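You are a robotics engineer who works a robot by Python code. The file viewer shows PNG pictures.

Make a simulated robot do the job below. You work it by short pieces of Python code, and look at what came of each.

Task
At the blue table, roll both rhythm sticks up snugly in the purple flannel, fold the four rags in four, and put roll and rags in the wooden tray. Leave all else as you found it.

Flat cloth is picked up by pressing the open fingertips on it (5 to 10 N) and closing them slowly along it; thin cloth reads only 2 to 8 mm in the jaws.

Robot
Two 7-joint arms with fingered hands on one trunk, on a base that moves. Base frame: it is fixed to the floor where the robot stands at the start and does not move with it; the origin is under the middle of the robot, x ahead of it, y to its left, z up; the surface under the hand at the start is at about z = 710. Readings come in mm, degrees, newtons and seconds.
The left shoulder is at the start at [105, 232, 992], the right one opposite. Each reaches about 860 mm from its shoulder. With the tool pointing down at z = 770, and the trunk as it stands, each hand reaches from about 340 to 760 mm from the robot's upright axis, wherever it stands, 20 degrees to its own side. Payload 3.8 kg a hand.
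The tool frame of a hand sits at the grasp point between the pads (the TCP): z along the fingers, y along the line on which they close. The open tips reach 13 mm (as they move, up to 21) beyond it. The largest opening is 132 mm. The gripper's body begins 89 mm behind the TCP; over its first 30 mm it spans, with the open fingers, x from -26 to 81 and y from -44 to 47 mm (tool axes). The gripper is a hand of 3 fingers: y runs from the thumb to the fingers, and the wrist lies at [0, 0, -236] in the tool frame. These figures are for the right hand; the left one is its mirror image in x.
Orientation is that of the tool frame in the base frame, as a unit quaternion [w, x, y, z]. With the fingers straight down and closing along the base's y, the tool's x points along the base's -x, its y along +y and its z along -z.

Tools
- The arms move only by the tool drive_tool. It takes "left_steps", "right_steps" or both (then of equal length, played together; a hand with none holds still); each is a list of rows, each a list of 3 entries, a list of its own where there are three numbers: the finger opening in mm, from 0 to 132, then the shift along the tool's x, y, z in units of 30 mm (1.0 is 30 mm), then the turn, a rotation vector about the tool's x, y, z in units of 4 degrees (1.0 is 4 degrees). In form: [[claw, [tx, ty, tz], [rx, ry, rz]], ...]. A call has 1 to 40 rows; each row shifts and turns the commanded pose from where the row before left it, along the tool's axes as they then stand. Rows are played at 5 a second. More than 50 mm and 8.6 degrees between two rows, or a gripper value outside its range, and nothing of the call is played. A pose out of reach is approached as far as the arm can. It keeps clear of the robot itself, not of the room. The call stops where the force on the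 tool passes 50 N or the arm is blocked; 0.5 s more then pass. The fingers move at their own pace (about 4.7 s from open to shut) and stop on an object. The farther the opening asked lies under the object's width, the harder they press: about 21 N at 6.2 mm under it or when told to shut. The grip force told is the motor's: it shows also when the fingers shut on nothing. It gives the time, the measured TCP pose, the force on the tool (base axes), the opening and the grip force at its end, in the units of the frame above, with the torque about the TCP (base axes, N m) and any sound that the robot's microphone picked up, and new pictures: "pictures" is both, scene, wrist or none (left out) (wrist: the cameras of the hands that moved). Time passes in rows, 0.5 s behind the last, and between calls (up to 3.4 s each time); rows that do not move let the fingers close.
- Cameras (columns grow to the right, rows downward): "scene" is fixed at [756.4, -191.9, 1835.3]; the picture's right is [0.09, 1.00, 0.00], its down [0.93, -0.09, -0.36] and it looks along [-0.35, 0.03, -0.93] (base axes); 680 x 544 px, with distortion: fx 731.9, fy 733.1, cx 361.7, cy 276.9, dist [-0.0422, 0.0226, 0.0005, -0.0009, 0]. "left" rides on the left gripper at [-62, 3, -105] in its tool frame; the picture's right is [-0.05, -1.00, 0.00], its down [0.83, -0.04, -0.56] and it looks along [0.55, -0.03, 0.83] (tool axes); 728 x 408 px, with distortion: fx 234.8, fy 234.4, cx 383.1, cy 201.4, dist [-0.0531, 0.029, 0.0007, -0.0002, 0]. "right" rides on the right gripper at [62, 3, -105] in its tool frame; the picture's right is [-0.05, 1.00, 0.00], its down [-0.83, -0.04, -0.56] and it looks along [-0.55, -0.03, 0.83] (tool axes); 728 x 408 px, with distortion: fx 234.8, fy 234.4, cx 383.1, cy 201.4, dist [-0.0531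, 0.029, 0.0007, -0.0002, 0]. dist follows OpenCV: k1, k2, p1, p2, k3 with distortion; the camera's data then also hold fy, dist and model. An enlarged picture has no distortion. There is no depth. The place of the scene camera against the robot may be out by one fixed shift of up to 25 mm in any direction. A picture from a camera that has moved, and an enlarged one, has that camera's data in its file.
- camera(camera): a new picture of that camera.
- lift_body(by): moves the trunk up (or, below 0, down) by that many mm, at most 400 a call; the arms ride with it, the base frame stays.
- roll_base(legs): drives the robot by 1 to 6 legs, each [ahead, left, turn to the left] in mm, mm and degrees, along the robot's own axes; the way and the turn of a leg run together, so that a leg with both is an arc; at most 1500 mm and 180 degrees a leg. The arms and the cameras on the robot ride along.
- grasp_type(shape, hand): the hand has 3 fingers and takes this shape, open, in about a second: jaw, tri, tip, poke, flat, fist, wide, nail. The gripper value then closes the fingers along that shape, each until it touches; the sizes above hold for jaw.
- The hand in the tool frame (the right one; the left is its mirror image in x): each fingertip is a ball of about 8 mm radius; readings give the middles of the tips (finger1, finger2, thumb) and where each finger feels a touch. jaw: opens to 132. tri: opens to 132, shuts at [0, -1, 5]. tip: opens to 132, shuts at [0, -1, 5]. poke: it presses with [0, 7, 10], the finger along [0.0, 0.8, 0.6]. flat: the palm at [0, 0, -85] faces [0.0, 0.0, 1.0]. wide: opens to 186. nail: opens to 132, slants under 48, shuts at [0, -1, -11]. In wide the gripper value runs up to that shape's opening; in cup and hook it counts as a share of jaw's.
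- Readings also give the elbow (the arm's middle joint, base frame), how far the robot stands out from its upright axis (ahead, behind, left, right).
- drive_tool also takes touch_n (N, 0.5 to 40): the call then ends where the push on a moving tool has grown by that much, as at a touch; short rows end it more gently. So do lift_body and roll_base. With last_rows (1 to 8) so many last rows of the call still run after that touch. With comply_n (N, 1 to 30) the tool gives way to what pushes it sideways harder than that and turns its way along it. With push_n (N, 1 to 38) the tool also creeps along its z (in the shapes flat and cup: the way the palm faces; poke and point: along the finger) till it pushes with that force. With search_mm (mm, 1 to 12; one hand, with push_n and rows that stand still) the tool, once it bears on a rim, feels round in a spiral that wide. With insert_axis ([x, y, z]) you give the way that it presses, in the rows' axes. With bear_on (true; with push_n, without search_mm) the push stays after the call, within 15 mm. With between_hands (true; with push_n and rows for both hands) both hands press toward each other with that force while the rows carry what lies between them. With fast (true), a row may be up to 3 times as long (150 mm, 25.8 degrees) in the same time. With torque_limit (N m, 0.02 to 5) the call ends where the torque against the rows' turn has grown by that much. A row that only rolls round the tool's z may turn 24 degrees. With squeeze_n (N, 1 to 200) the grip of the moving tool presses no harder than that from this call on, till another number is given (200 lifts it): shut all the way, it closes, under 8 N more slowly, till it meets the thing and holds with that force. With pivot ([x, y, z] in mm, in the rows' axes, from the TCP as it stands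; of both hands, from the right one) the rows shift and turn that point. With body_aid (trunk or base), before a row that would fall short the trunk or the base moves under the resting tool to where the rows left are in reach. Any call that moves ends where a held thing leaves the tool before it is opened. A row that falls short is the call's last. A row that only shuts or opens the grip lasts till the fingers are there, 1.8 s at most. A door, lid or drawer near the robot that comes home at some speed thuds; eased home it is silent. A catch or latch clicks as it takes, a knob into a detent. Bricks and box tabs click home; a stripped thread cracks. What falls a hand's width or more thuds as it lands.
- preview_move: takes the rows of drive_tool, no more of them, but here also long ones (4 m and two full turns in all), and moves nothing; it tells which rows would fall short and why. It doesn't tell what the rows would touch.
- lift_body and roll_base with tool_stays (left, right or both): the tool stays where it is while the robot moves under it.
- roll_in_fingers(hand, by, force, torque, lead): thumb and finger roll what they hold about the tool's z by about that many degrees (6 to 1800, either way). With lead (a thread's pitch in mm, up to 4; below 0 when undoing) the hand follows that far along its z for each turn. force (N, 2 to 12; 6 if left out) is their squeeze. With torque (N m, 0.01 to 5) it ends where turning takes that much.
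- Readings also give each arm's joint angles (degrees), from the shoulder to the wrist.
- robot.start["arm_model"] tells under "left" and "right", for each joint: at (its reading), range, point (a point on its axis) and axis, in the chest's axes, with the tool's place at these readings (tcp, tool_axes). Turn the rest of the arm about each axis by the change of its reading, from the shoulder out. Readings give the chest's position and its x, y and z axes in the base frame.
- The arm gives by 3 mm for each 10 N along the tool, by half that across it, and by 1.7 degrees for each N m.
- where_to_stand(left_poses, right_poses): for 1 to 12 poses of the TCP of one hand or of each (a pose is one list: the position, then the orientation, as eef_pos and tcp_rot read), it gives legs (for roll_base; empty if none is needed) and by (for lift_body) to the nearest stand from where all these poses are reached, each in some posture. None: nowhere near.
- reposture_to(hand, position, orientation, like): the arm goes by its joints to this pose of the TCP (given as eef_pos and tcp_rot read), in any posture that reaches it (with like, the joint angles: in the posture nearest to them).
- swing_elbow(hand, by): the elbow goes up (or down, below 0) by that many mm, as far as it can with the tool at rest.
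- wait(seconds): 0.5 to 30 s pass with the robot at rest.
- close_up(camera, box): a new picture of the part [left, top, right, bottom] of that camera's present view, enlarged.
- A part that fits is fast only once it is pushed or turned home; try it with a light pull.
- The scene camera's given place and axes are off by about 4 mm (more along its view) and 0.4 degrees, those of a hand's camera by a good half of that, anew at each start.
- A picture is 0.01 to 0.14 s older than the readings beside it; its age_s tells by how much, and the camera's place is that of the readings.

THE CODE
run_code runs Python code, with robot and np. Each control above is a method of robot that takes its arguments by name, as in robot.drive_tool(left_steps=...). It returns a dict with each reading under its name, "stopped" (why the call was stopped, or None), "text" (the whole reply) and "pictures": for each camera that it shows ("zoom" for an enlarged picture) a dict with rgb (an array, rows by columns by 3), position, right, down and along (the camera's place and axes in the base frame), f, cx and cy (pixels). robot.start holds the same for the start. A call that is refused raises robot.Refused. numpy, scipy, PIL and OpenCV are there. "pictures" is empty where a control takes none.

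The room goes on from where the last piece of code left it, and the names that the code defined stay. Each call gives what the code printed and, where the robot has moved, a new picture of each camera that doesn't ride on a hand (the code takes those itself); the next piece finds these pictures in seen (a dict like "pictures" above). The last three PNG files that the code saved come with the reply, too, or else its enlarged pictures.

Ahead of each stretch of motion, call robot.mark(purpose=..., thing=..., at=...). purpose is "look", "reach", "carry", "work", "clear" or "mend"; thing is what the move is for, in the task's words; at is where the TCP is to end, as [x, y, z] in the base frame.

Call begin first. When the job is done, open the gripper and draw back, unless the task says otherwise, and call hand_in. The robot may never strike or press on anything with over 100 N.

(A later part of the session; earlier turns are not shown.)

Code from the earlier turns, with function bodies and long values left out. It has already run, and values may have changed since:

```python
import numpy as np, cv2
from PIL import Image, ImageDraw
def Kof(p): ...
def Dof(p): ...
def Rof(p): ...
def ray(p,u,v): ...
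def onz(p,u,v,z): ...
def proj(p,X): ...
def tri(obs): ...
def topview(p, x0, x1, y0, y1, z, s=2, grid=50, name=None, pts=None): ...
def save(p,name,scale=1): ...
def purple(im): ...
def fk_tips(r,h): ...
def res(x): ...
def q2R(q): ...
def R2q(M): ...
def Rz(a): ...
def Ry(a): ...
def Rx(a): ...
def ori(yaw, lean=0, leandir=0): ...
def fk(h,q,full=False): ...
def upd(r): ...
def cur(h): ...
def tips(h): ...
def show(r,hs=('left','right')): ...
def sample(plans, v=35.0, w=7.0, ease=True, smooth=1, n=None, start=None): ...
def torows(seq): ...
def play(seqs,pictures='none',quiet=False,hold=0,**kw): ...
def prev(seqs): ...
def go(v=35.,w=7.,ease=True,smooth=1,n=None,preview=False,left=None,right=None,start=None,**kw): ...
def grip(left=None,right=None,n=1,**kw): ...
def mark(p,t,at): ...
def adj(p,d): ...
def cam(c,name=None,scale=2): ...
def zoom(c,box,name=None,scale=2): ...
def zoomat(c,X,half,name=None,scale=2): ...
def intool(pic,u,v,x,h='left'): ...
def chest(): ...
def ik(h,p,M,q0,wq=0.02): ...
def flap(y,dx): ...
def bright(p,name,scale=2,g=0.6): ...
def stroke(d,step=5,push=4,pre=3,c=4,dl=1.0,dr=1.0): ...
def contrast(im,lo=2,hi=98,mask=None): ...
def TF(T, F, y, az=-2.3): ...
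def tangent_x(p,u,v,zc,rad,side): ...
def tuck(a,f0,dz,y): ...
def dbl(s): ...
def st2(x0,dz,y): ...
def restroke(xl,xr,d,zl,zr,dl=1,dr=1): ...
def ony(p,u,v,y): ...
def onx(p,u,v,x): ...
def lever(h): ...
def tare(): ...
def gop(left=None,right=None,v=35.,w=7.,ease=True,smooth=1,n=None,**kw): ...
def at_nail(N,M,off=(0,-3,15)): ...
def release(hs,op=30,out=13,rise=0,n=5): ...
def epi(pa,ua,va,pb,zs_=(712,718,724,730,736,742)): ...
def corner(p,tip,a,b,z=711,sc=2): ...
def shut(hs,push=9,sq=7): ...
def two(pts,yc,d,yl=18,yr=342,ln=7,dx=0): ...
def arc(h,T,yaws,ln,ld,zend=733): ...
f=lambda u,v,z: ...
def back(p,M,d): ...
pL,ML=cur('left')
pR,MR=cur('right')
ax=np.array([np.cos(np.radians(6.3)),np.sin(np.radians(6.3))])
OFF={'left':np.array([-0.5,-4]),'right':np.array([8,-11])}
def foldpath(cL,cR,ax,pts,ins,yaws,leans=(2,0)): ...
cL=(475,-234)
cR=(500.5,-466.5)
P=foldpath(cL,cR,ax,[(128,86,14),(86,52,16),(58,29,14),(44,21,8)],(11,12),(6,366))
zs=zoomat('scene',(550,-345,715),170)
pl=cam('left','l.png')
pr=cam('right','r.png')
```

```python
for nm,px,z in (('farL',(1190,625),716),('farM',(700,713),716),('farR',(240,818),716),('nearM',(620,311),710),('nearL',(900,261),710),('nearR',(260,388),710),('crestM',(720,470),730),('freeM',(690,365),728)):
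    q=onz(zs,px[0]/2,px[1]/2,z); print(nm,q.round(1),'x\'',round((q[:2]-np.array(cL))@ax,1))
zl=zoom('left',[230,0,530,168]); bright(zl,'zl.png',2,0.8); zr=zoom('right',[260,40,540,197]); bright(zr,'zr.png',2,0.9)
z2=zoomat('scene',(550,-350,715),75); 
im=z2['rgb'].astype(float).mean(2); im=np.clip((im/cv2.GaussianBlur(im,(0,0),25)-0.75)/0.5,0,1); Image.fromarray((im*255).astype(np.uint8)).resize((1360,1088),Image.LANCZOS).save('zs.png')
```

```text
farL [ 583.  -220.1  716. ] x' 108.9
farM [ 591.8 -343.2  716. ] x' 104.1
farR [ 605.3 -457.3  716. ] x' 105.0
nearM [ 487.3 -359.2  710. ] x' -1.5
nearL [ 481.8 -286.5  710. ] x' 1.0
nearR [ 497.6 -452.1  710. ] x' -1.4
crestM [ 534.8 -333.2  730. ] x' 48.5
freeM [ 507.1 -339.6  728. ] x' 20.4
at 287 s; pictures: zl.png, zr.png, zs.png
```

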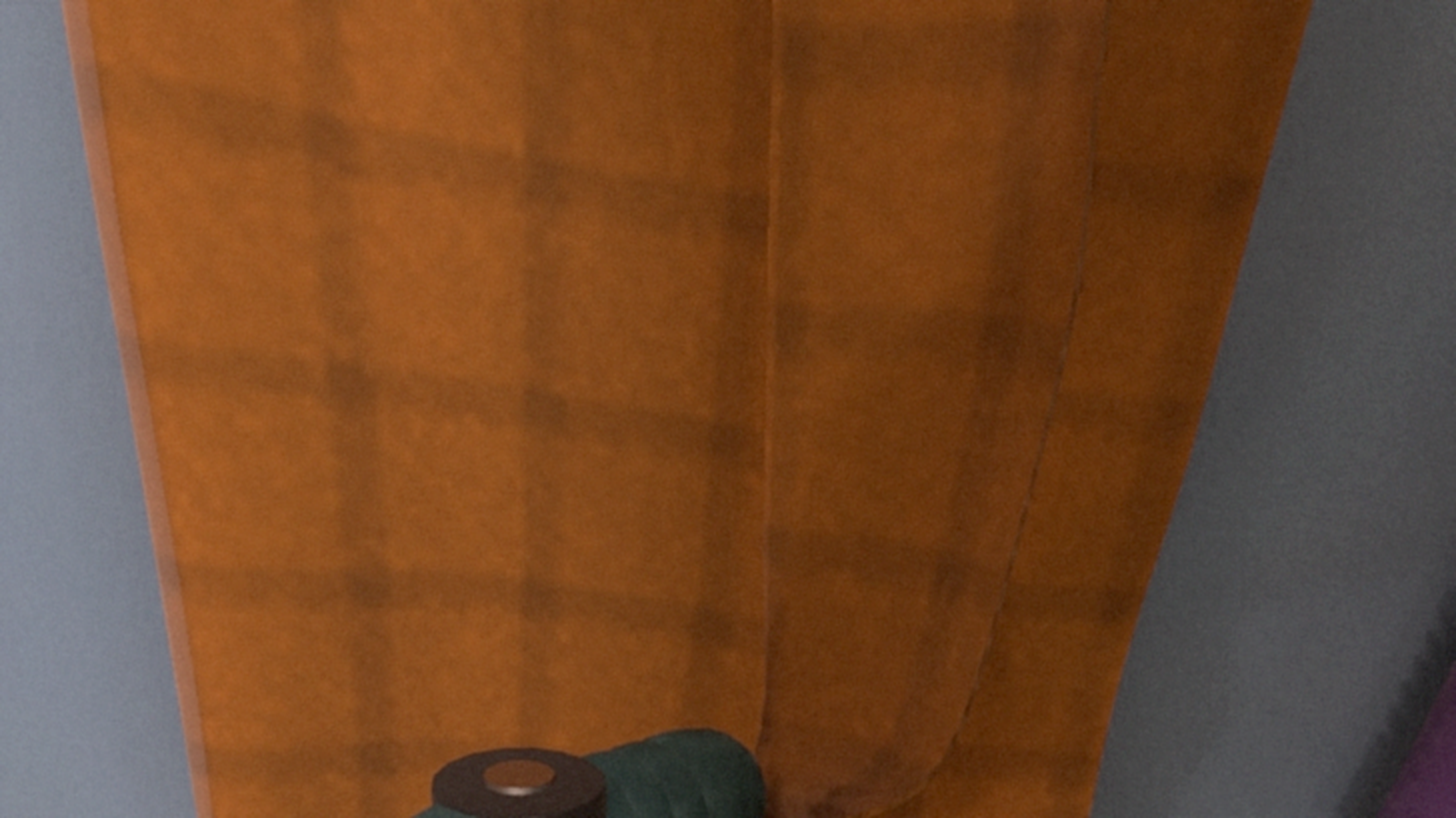

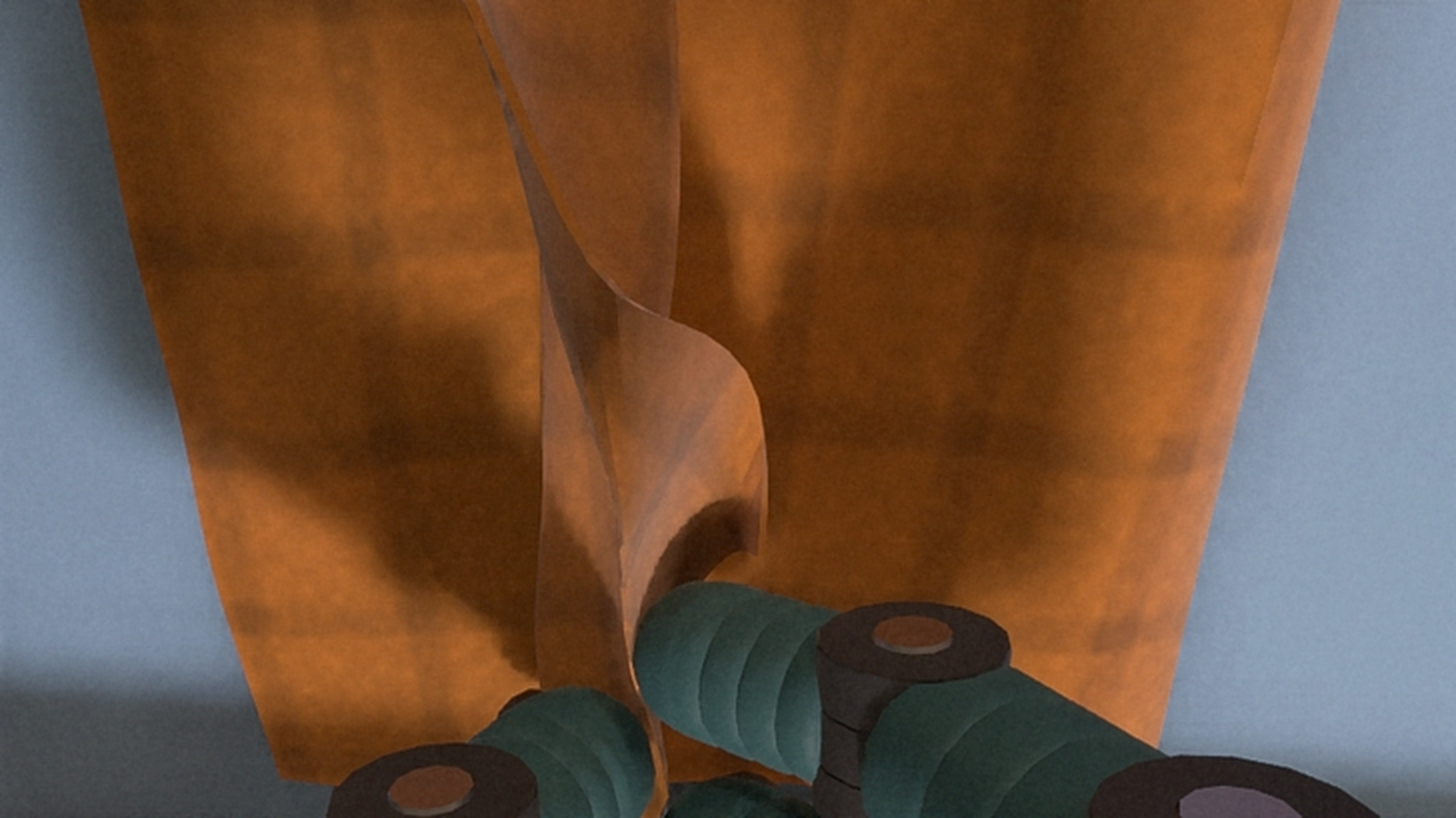

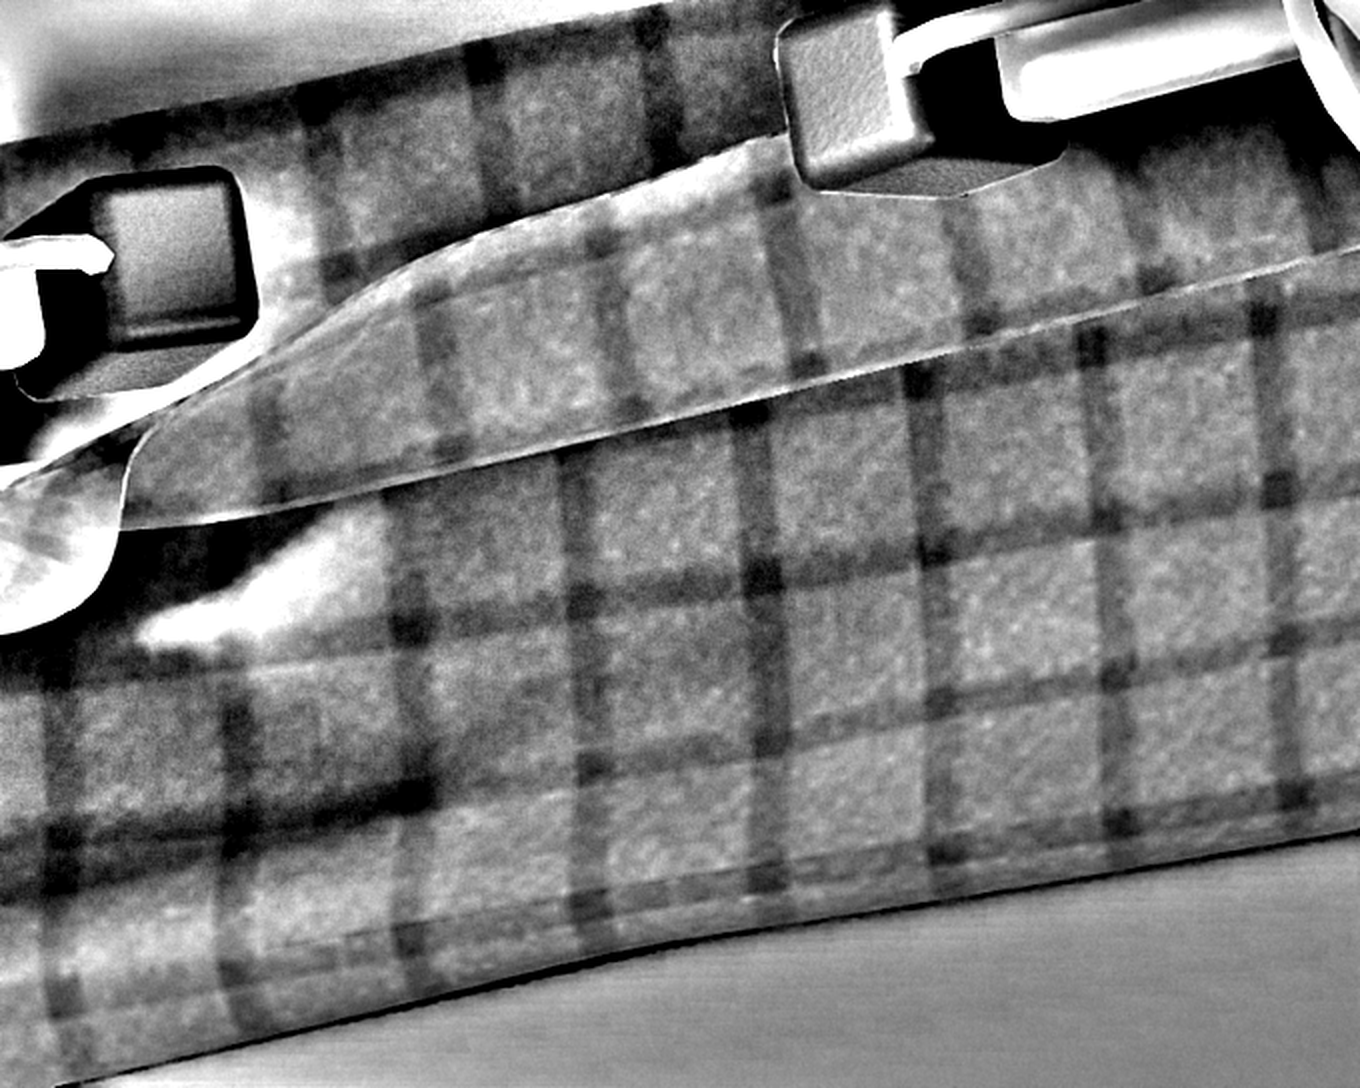

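```python
P=foldpath(cL,cR,ax,[(28,23,10),(15,19,8)],(13,14),(6,366))
mark('work','orange rag',P['left'][-1][0])
r=gop(**P)
zs=zoomat('scene',(550,-345,715),170); bright(zs,'zs.png',2,0.7); pl=cam('left','l.png'); pr=cam('right','r.png')
```

```text
t 288.6 stopped: None
  left [ 490.8 -248.8  733.2] yaw 6.5 z [ 0.   -0.03 -1.  ] F [0.1, -1.1, -0.3] gap 0.0 gf 7.1 q [120, 39, -78, 119, -92, 85, -66]
  right [ 522.4 -461.9  734.5] yaw 5.8 z [ 0. -0. -1.] F [-0.2, 0.1, 0.1] gap 0.0 gf 6.7 q [107, 89, -76, 135, -89, 80, -114]
  | left joints allow a turn about the tool's z of: [100.0, -240.0]
  | right joints allow a turn about the tool's z of: [280.0, -50.0]
at 289 s; pictures: scene, zs.png, l.png, r.png
```

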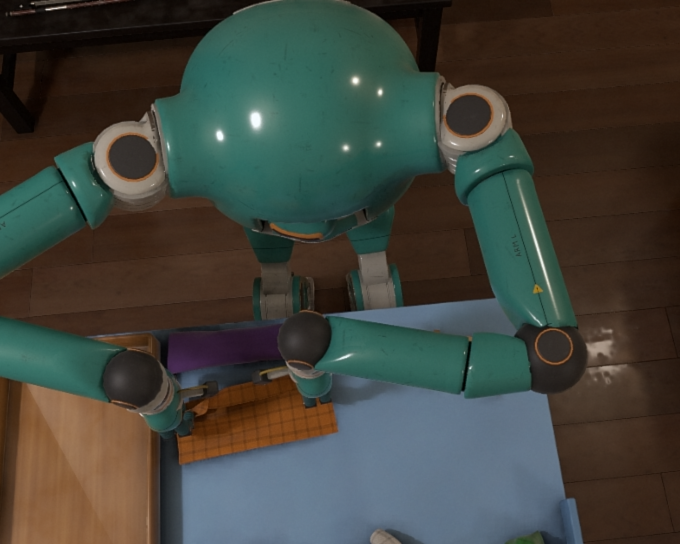

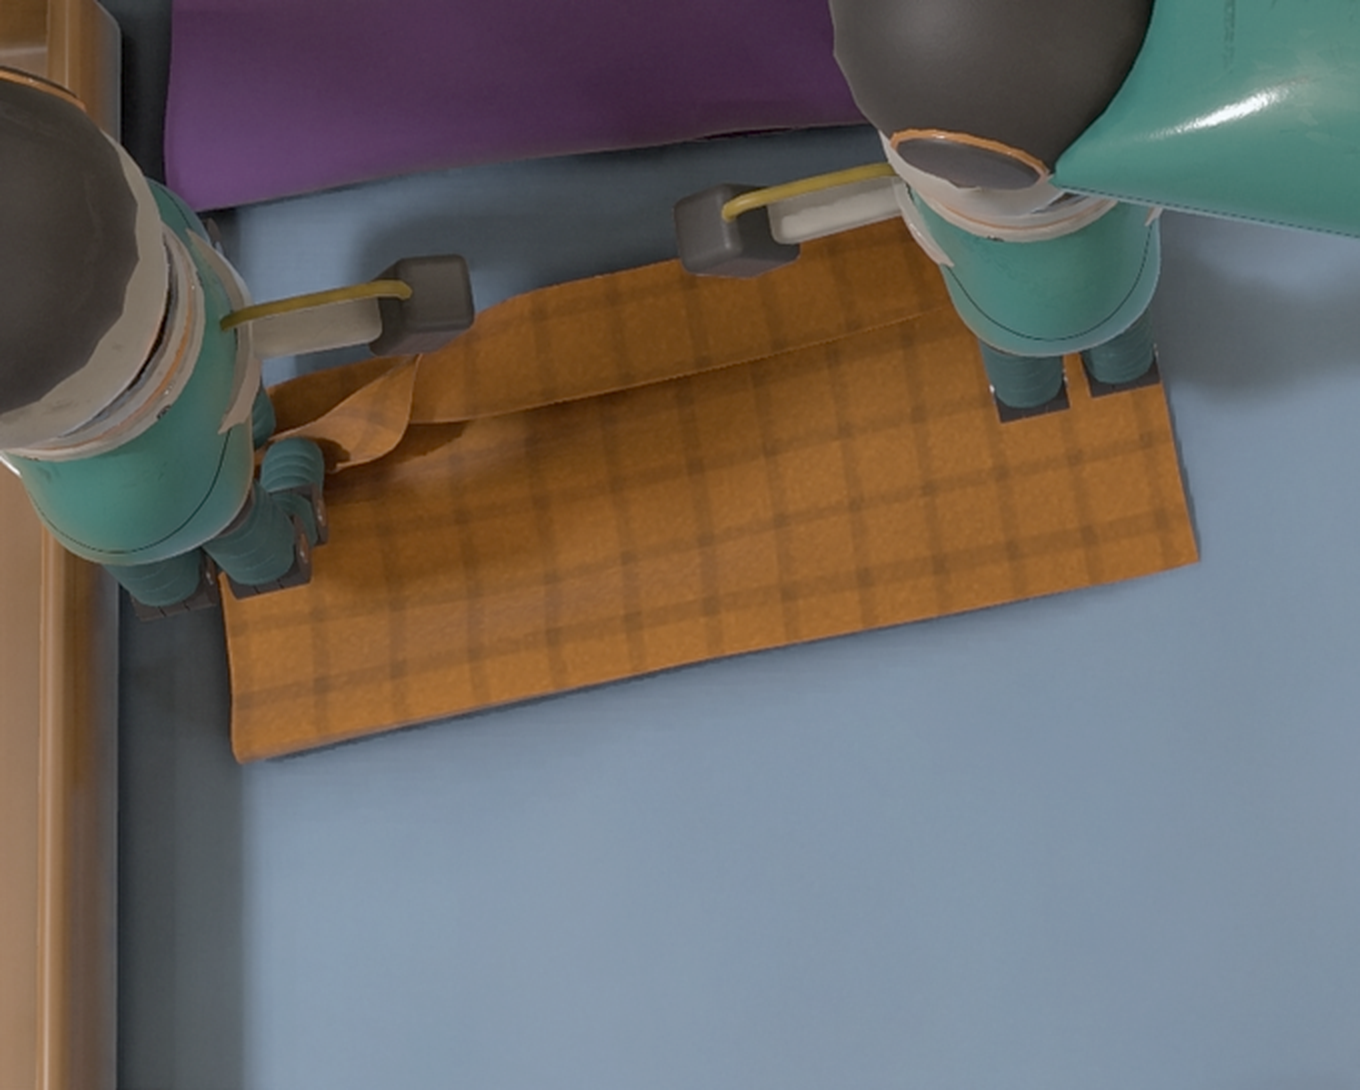

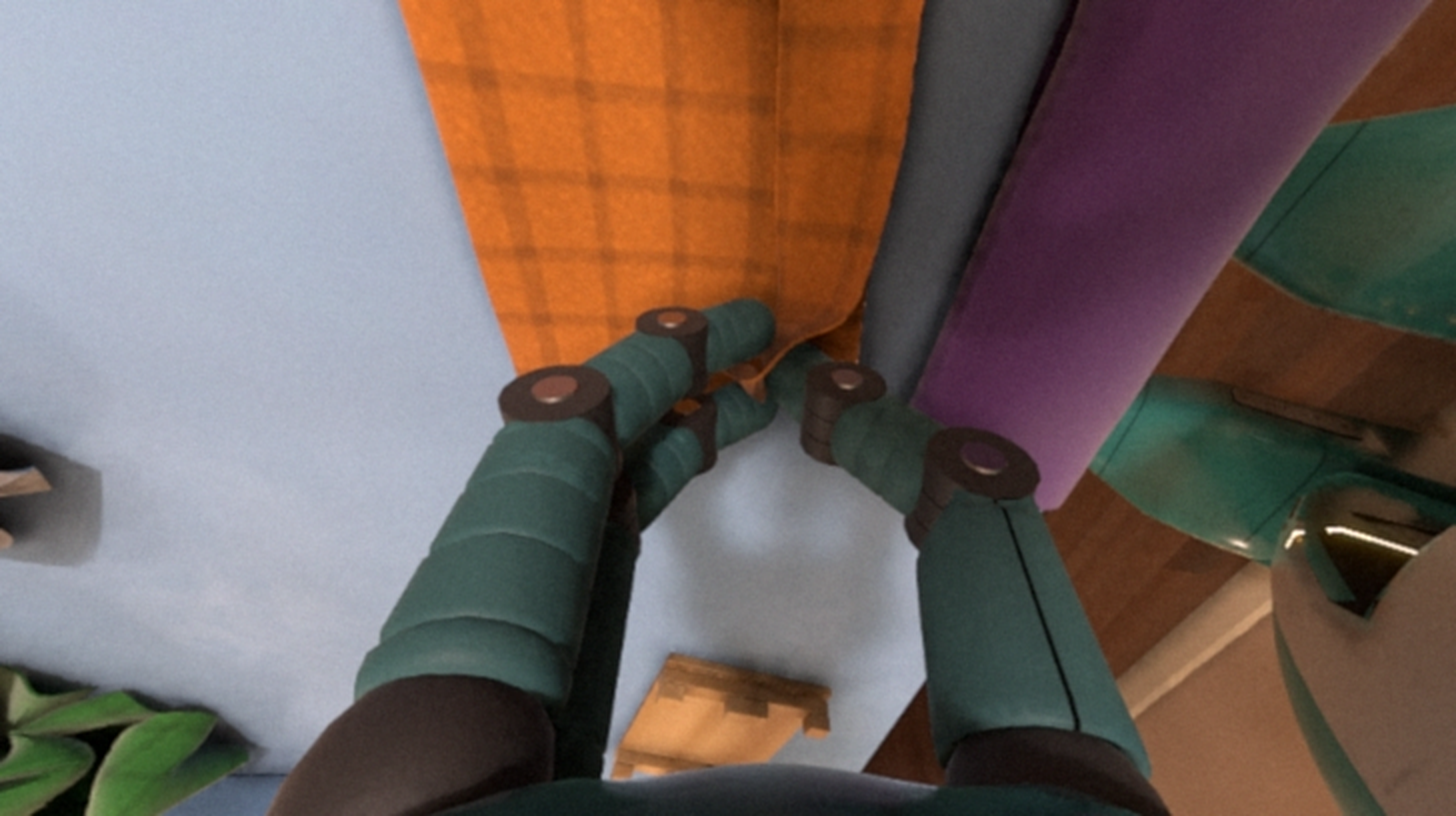

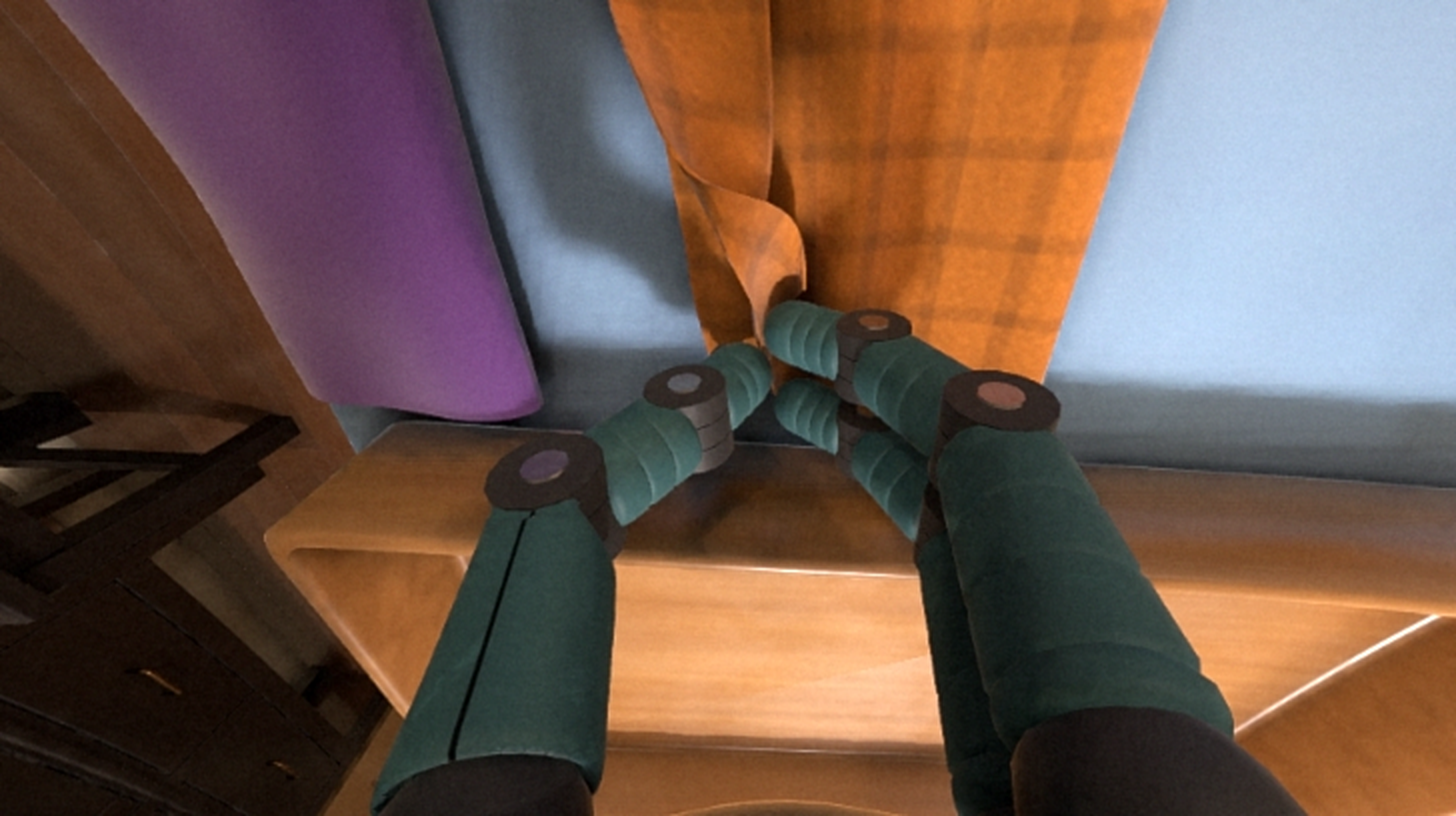

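```python
mark('mend','orange rag',(690,-240,815))
L=[((530,-246,775),ori(5,15,0),0,18),((600,-242,808),ori(3,38,0),0,20),((690,-238,815),ori(0,62,0),0,18)]
R_=[((558,-459,776),ori(365,15,0),0,18),((620,-456,809),ori(363,38,0),0,20),((698.5,-454,816),ori(360,62,0),0,18)]
go(left=L,right=R_,preview=True)
```

```text
preview: every row is in reach
left fingertips at the last pose, as now bent (base frame): [[699.0, -251.0, 816.0], [697.0, -227.0, 815.0], [691.0, -239.0, 806.0]]
right fingertips at the last pose, as now bent (base frame): [[706.0, -441.0, 818.0], [708.0, -465.0, 819.0], [699.0, -453.0, 805.0]]
at 289 s; pictures: scene
```

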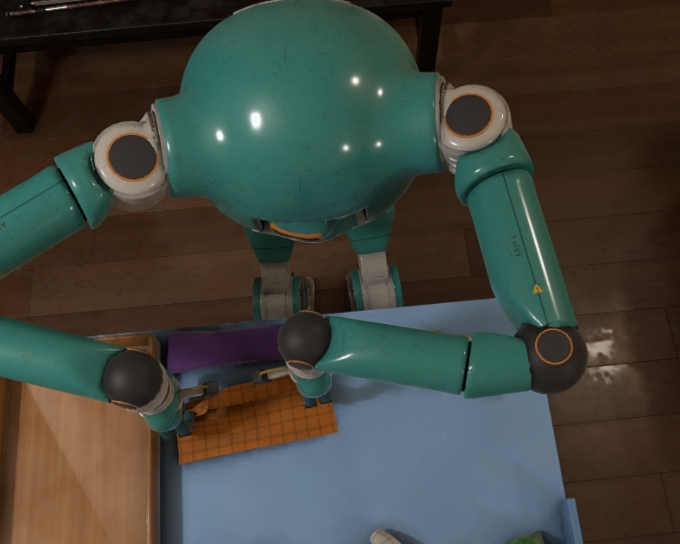

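```python
R_=[((558,-458,776),ori(365,15,0),0,18),((620,-454,809),ori(363,38,0),0,20),((698.5,-451,816),ori(360,62,0),0,18)]
r=gop(left=L,right=R_)
zs=zoomat('scene',(620,-345,740),190); bright(zs,'zs.png',2,0.7); pl=cam('left','l.png'); pr=cam('right','r.png')
```

```text
t 292.0 stopped: None
  left [ 690.1 -238.7  814.3] yaw -0.4 z [ 0.88 -0.01 -0.47] F [-0.6, -1.1, -0.4] gap 0.0 gf 7.4 q [132, 37, -100, 120, -147, 94, -60]
  right [ 698.1 -449.9  815.5] yaw 0.1 z [ 0.88  0.01 -0.47] F [-0.4, -0.1, 0.4] gap 0.0 gf 7.5 q [79, 82, -52, 140, -162, 77, -93]
  | left joints allow a turn about the tool's z of: [150.0, -250.0]
  | right joints allow a turn about the tool's z of: [290.0, -90.0]
at 292 s; pictures: scene, zs.png, l.png, r.png
```

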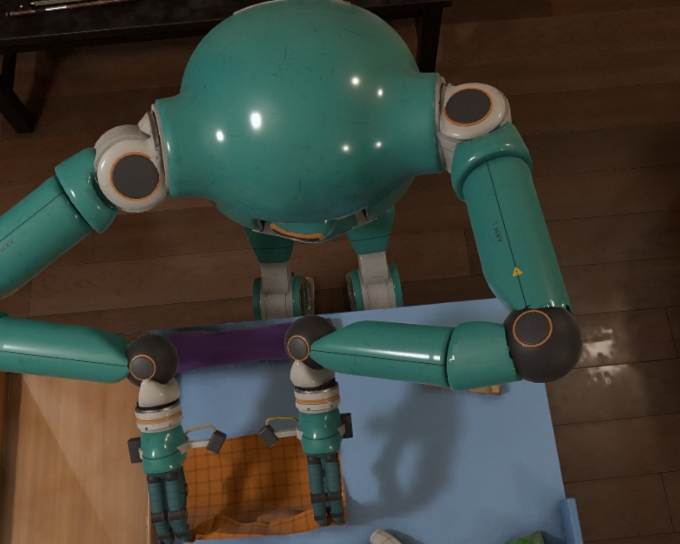

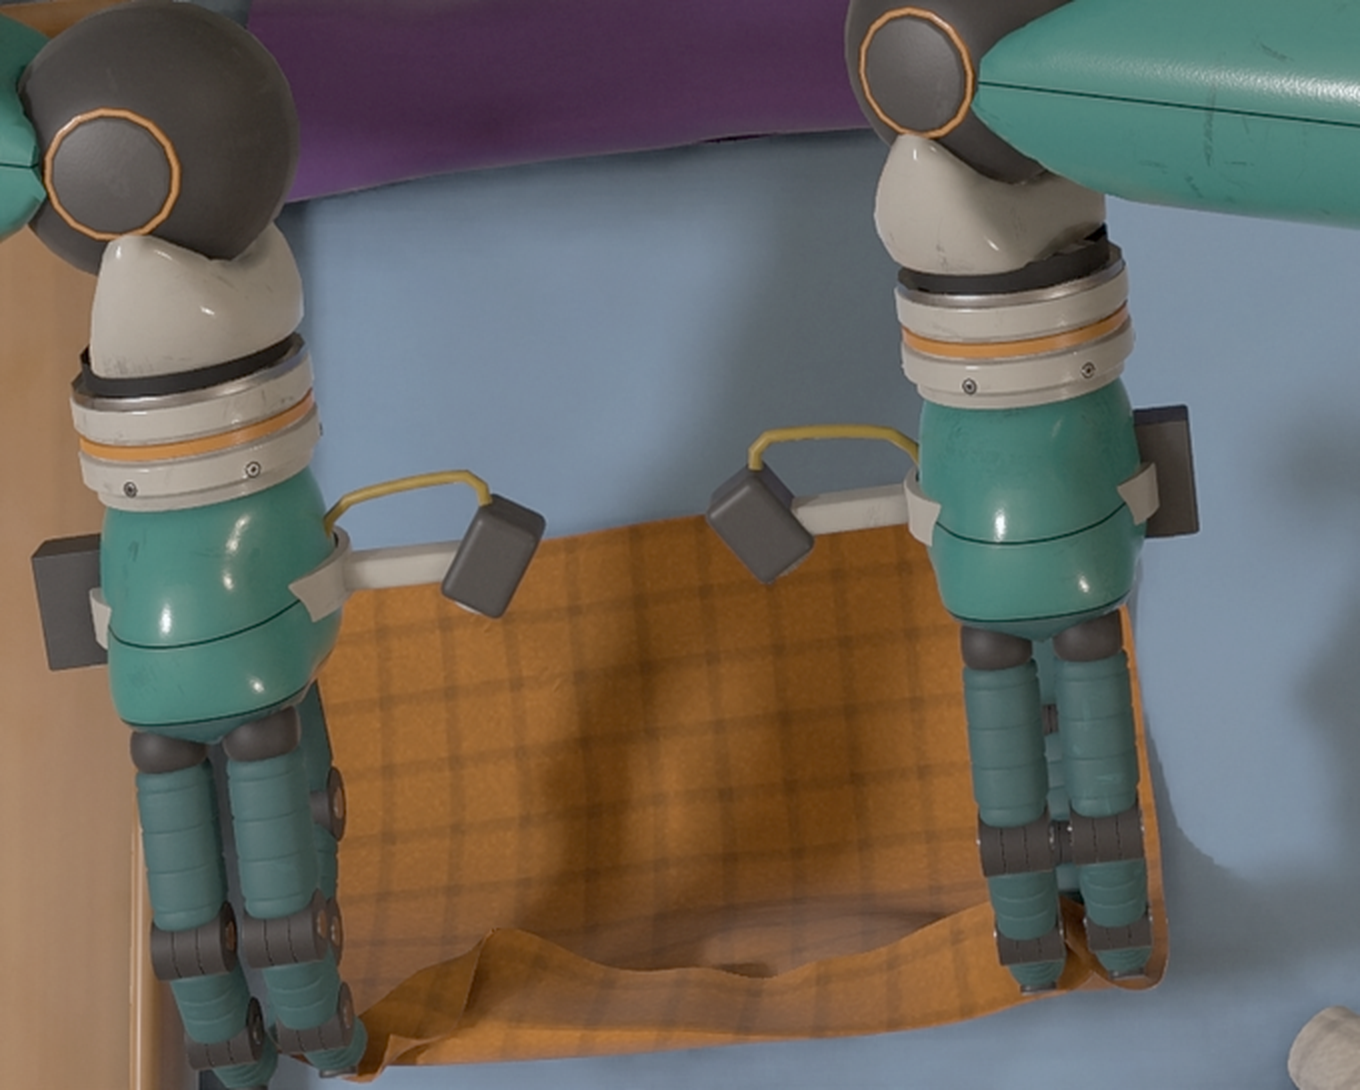

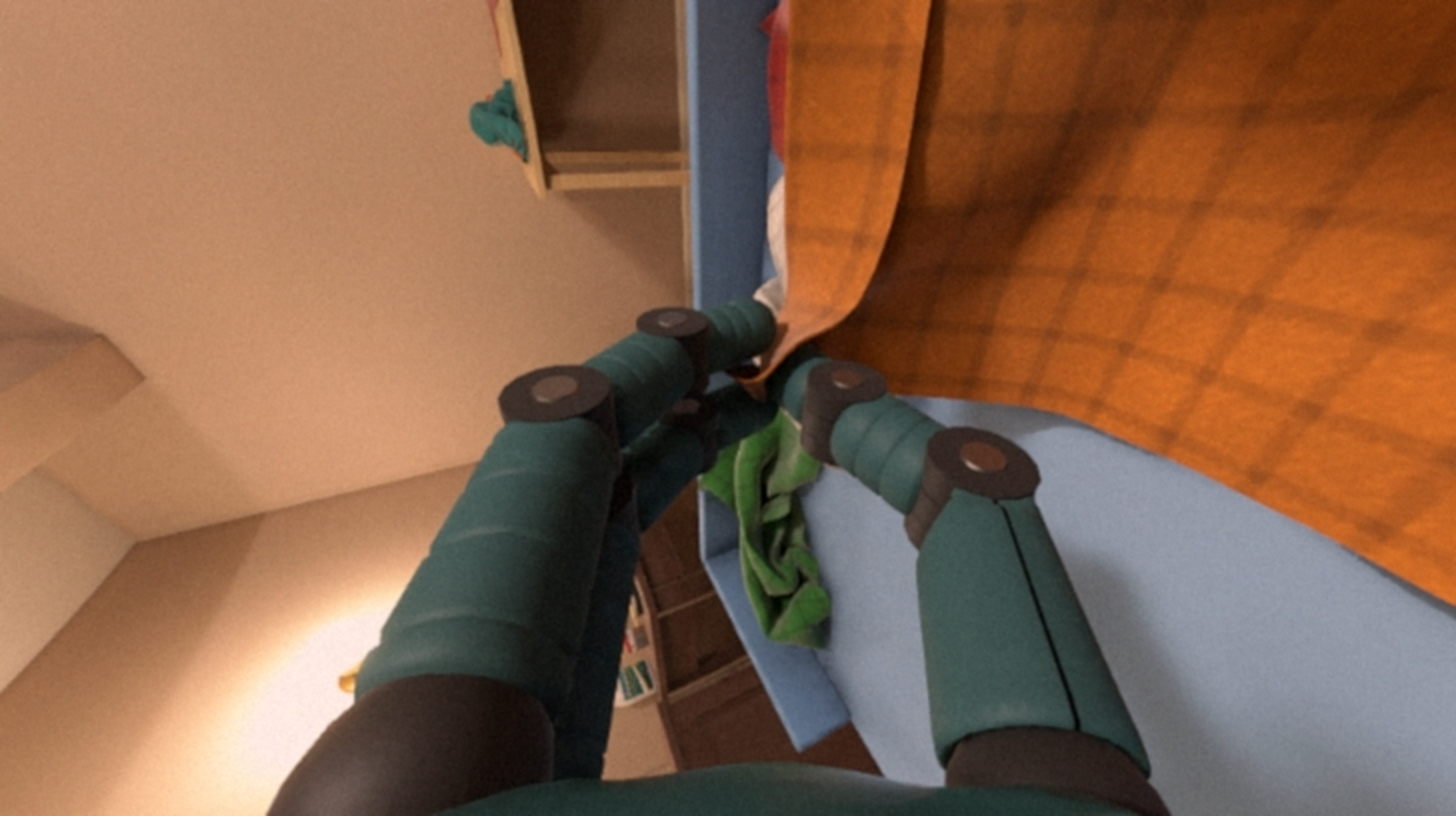

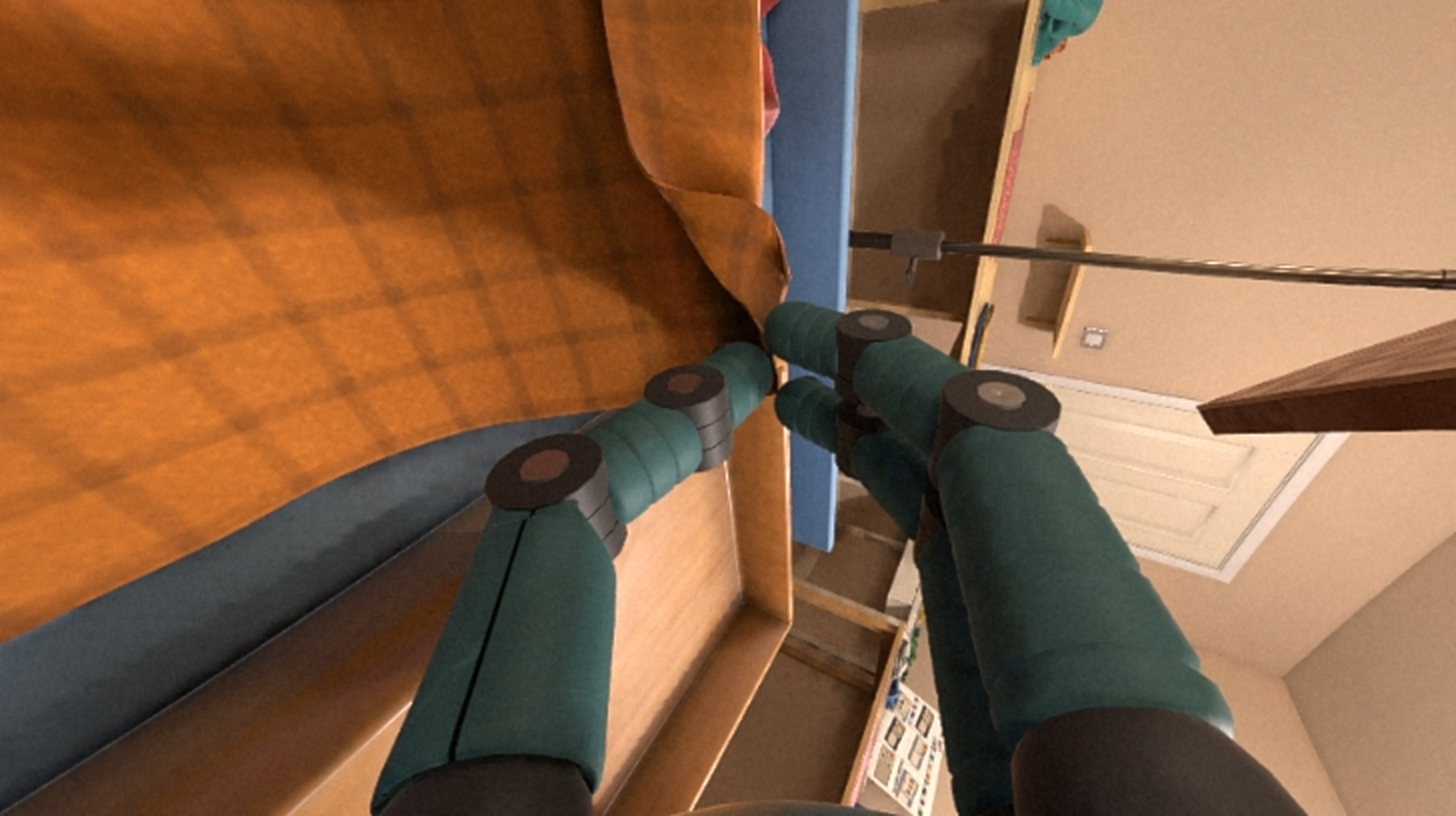

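```python
for px in ((550,538),(650,520),(700,516),(850,530),(910,528)): print(onz(zs,px[0]/2,px[1]/2,710).round(1))
print('side',onz(zs,1125/2,610/2,710).round(1),onz(zs,1140/2,700/2,710).round(1))
for px in ((1450,598),(1300,520),(1200,475),(1100,430)): print('L',onz(pl,px[0]/2,px[1]/2,710).round(1))
for px in ((5,640),(150,575),(300,497)): print('R',onz(pr,px[0]/2,px[1]/2,711).round(1))
z2=zoomat('scene',(540,-340,710),150); bright(z2,'zs.png',2,0.7)
```

```text
[ 558.9 -386.   710. ]
[ 556.7 -356.4  710. ]
[ 557.1 -341.6  710. ]
[ 565.8 -297.8  710. ]
[ 567.1 -280.1  710. ]
side [ 597.3 -219.1  710. ] [ 623.3 -217.2  710. ]
L [ 584.3 -219.4  710. ]
L [ 605.1 -220.6  710. ]
L [ 624.8 -218.9  710. ]
L [ 652.1 -216.1  710. ]
R [ 585.1 -469.7  711. ]
R [ 599.4 -470.6  711. ]
R [ 624.8 -470.5  711. ]
at 292 s; pictures: zs.png
```

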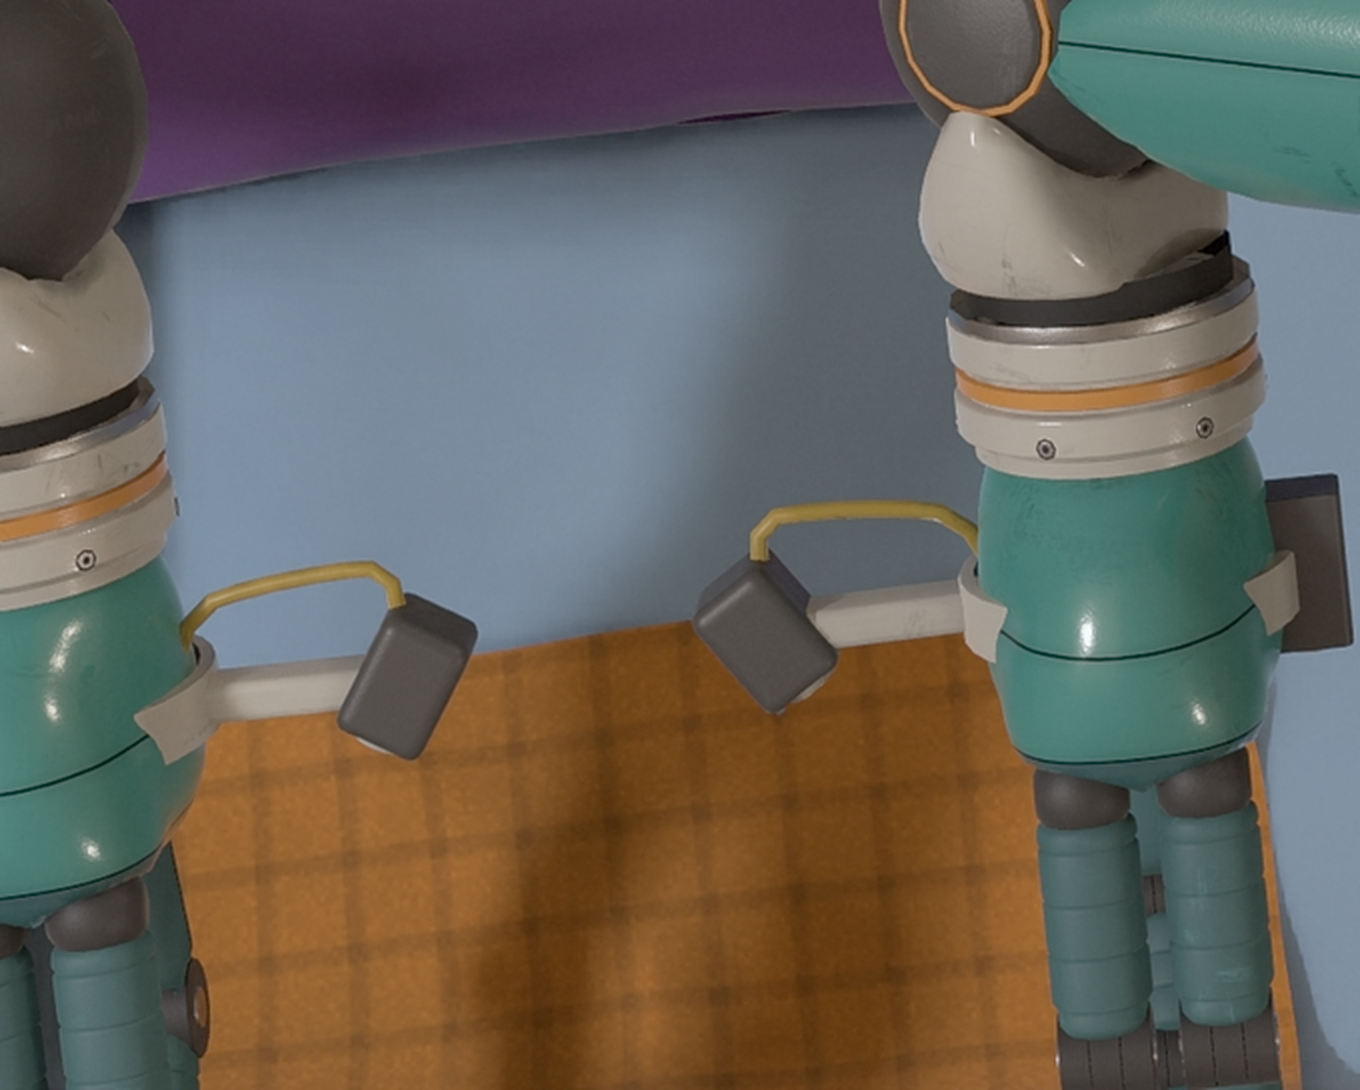

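```python
def lp(pts,x0,yL,yR,dx=8.5):
    return dict(left=[((x0+x,yL,714+h),ori(0,ln,0),0,v) for x,h,ln,v in pts],right=[((x0+x+dx,yR,715+h),ori(360,ln,0),0,v) for x,h,ln,v in pts])
P=lp([(118,84,58,14),(88,56,50,16),(62,31,42,12)],558,-238,-451)
mark('work','orange rag',P['left'][-1][0])
r=gop(**P)
zs=zoomat('scene',(610,-345,720),170); bright(zs,'zs.png',2,0.7); pl=cam('left','l.png'); pr=cam('right','r.png')
```

```text
t 294.4 stopped: None
  left [ 620.2 -238.5  744.7] yaw 0.1 z [ 0.67  0.   -0.74] F [-0.3, -0.8, -0.2] gap 0.0 gf 6.7 q [127, 36, -95, 123, -132, 92, -60]
  right [ 628.2 -451.2  746. ] yaw -0.3 z [ 0.67 -0.   -0.74] F [-0.4, 0.3, 0.0] gap 0.0 gf 6.8 q [78, 84, -53, 143, -143, 80, -95]
  | left joints allow a turn about the tool's z of: [140.0, -260.0]
  | right joints allow a turn about the tool's z of: [320.0, -90.0]
at 294 s; pictures: scene, zs.png, l.png, r.png
```

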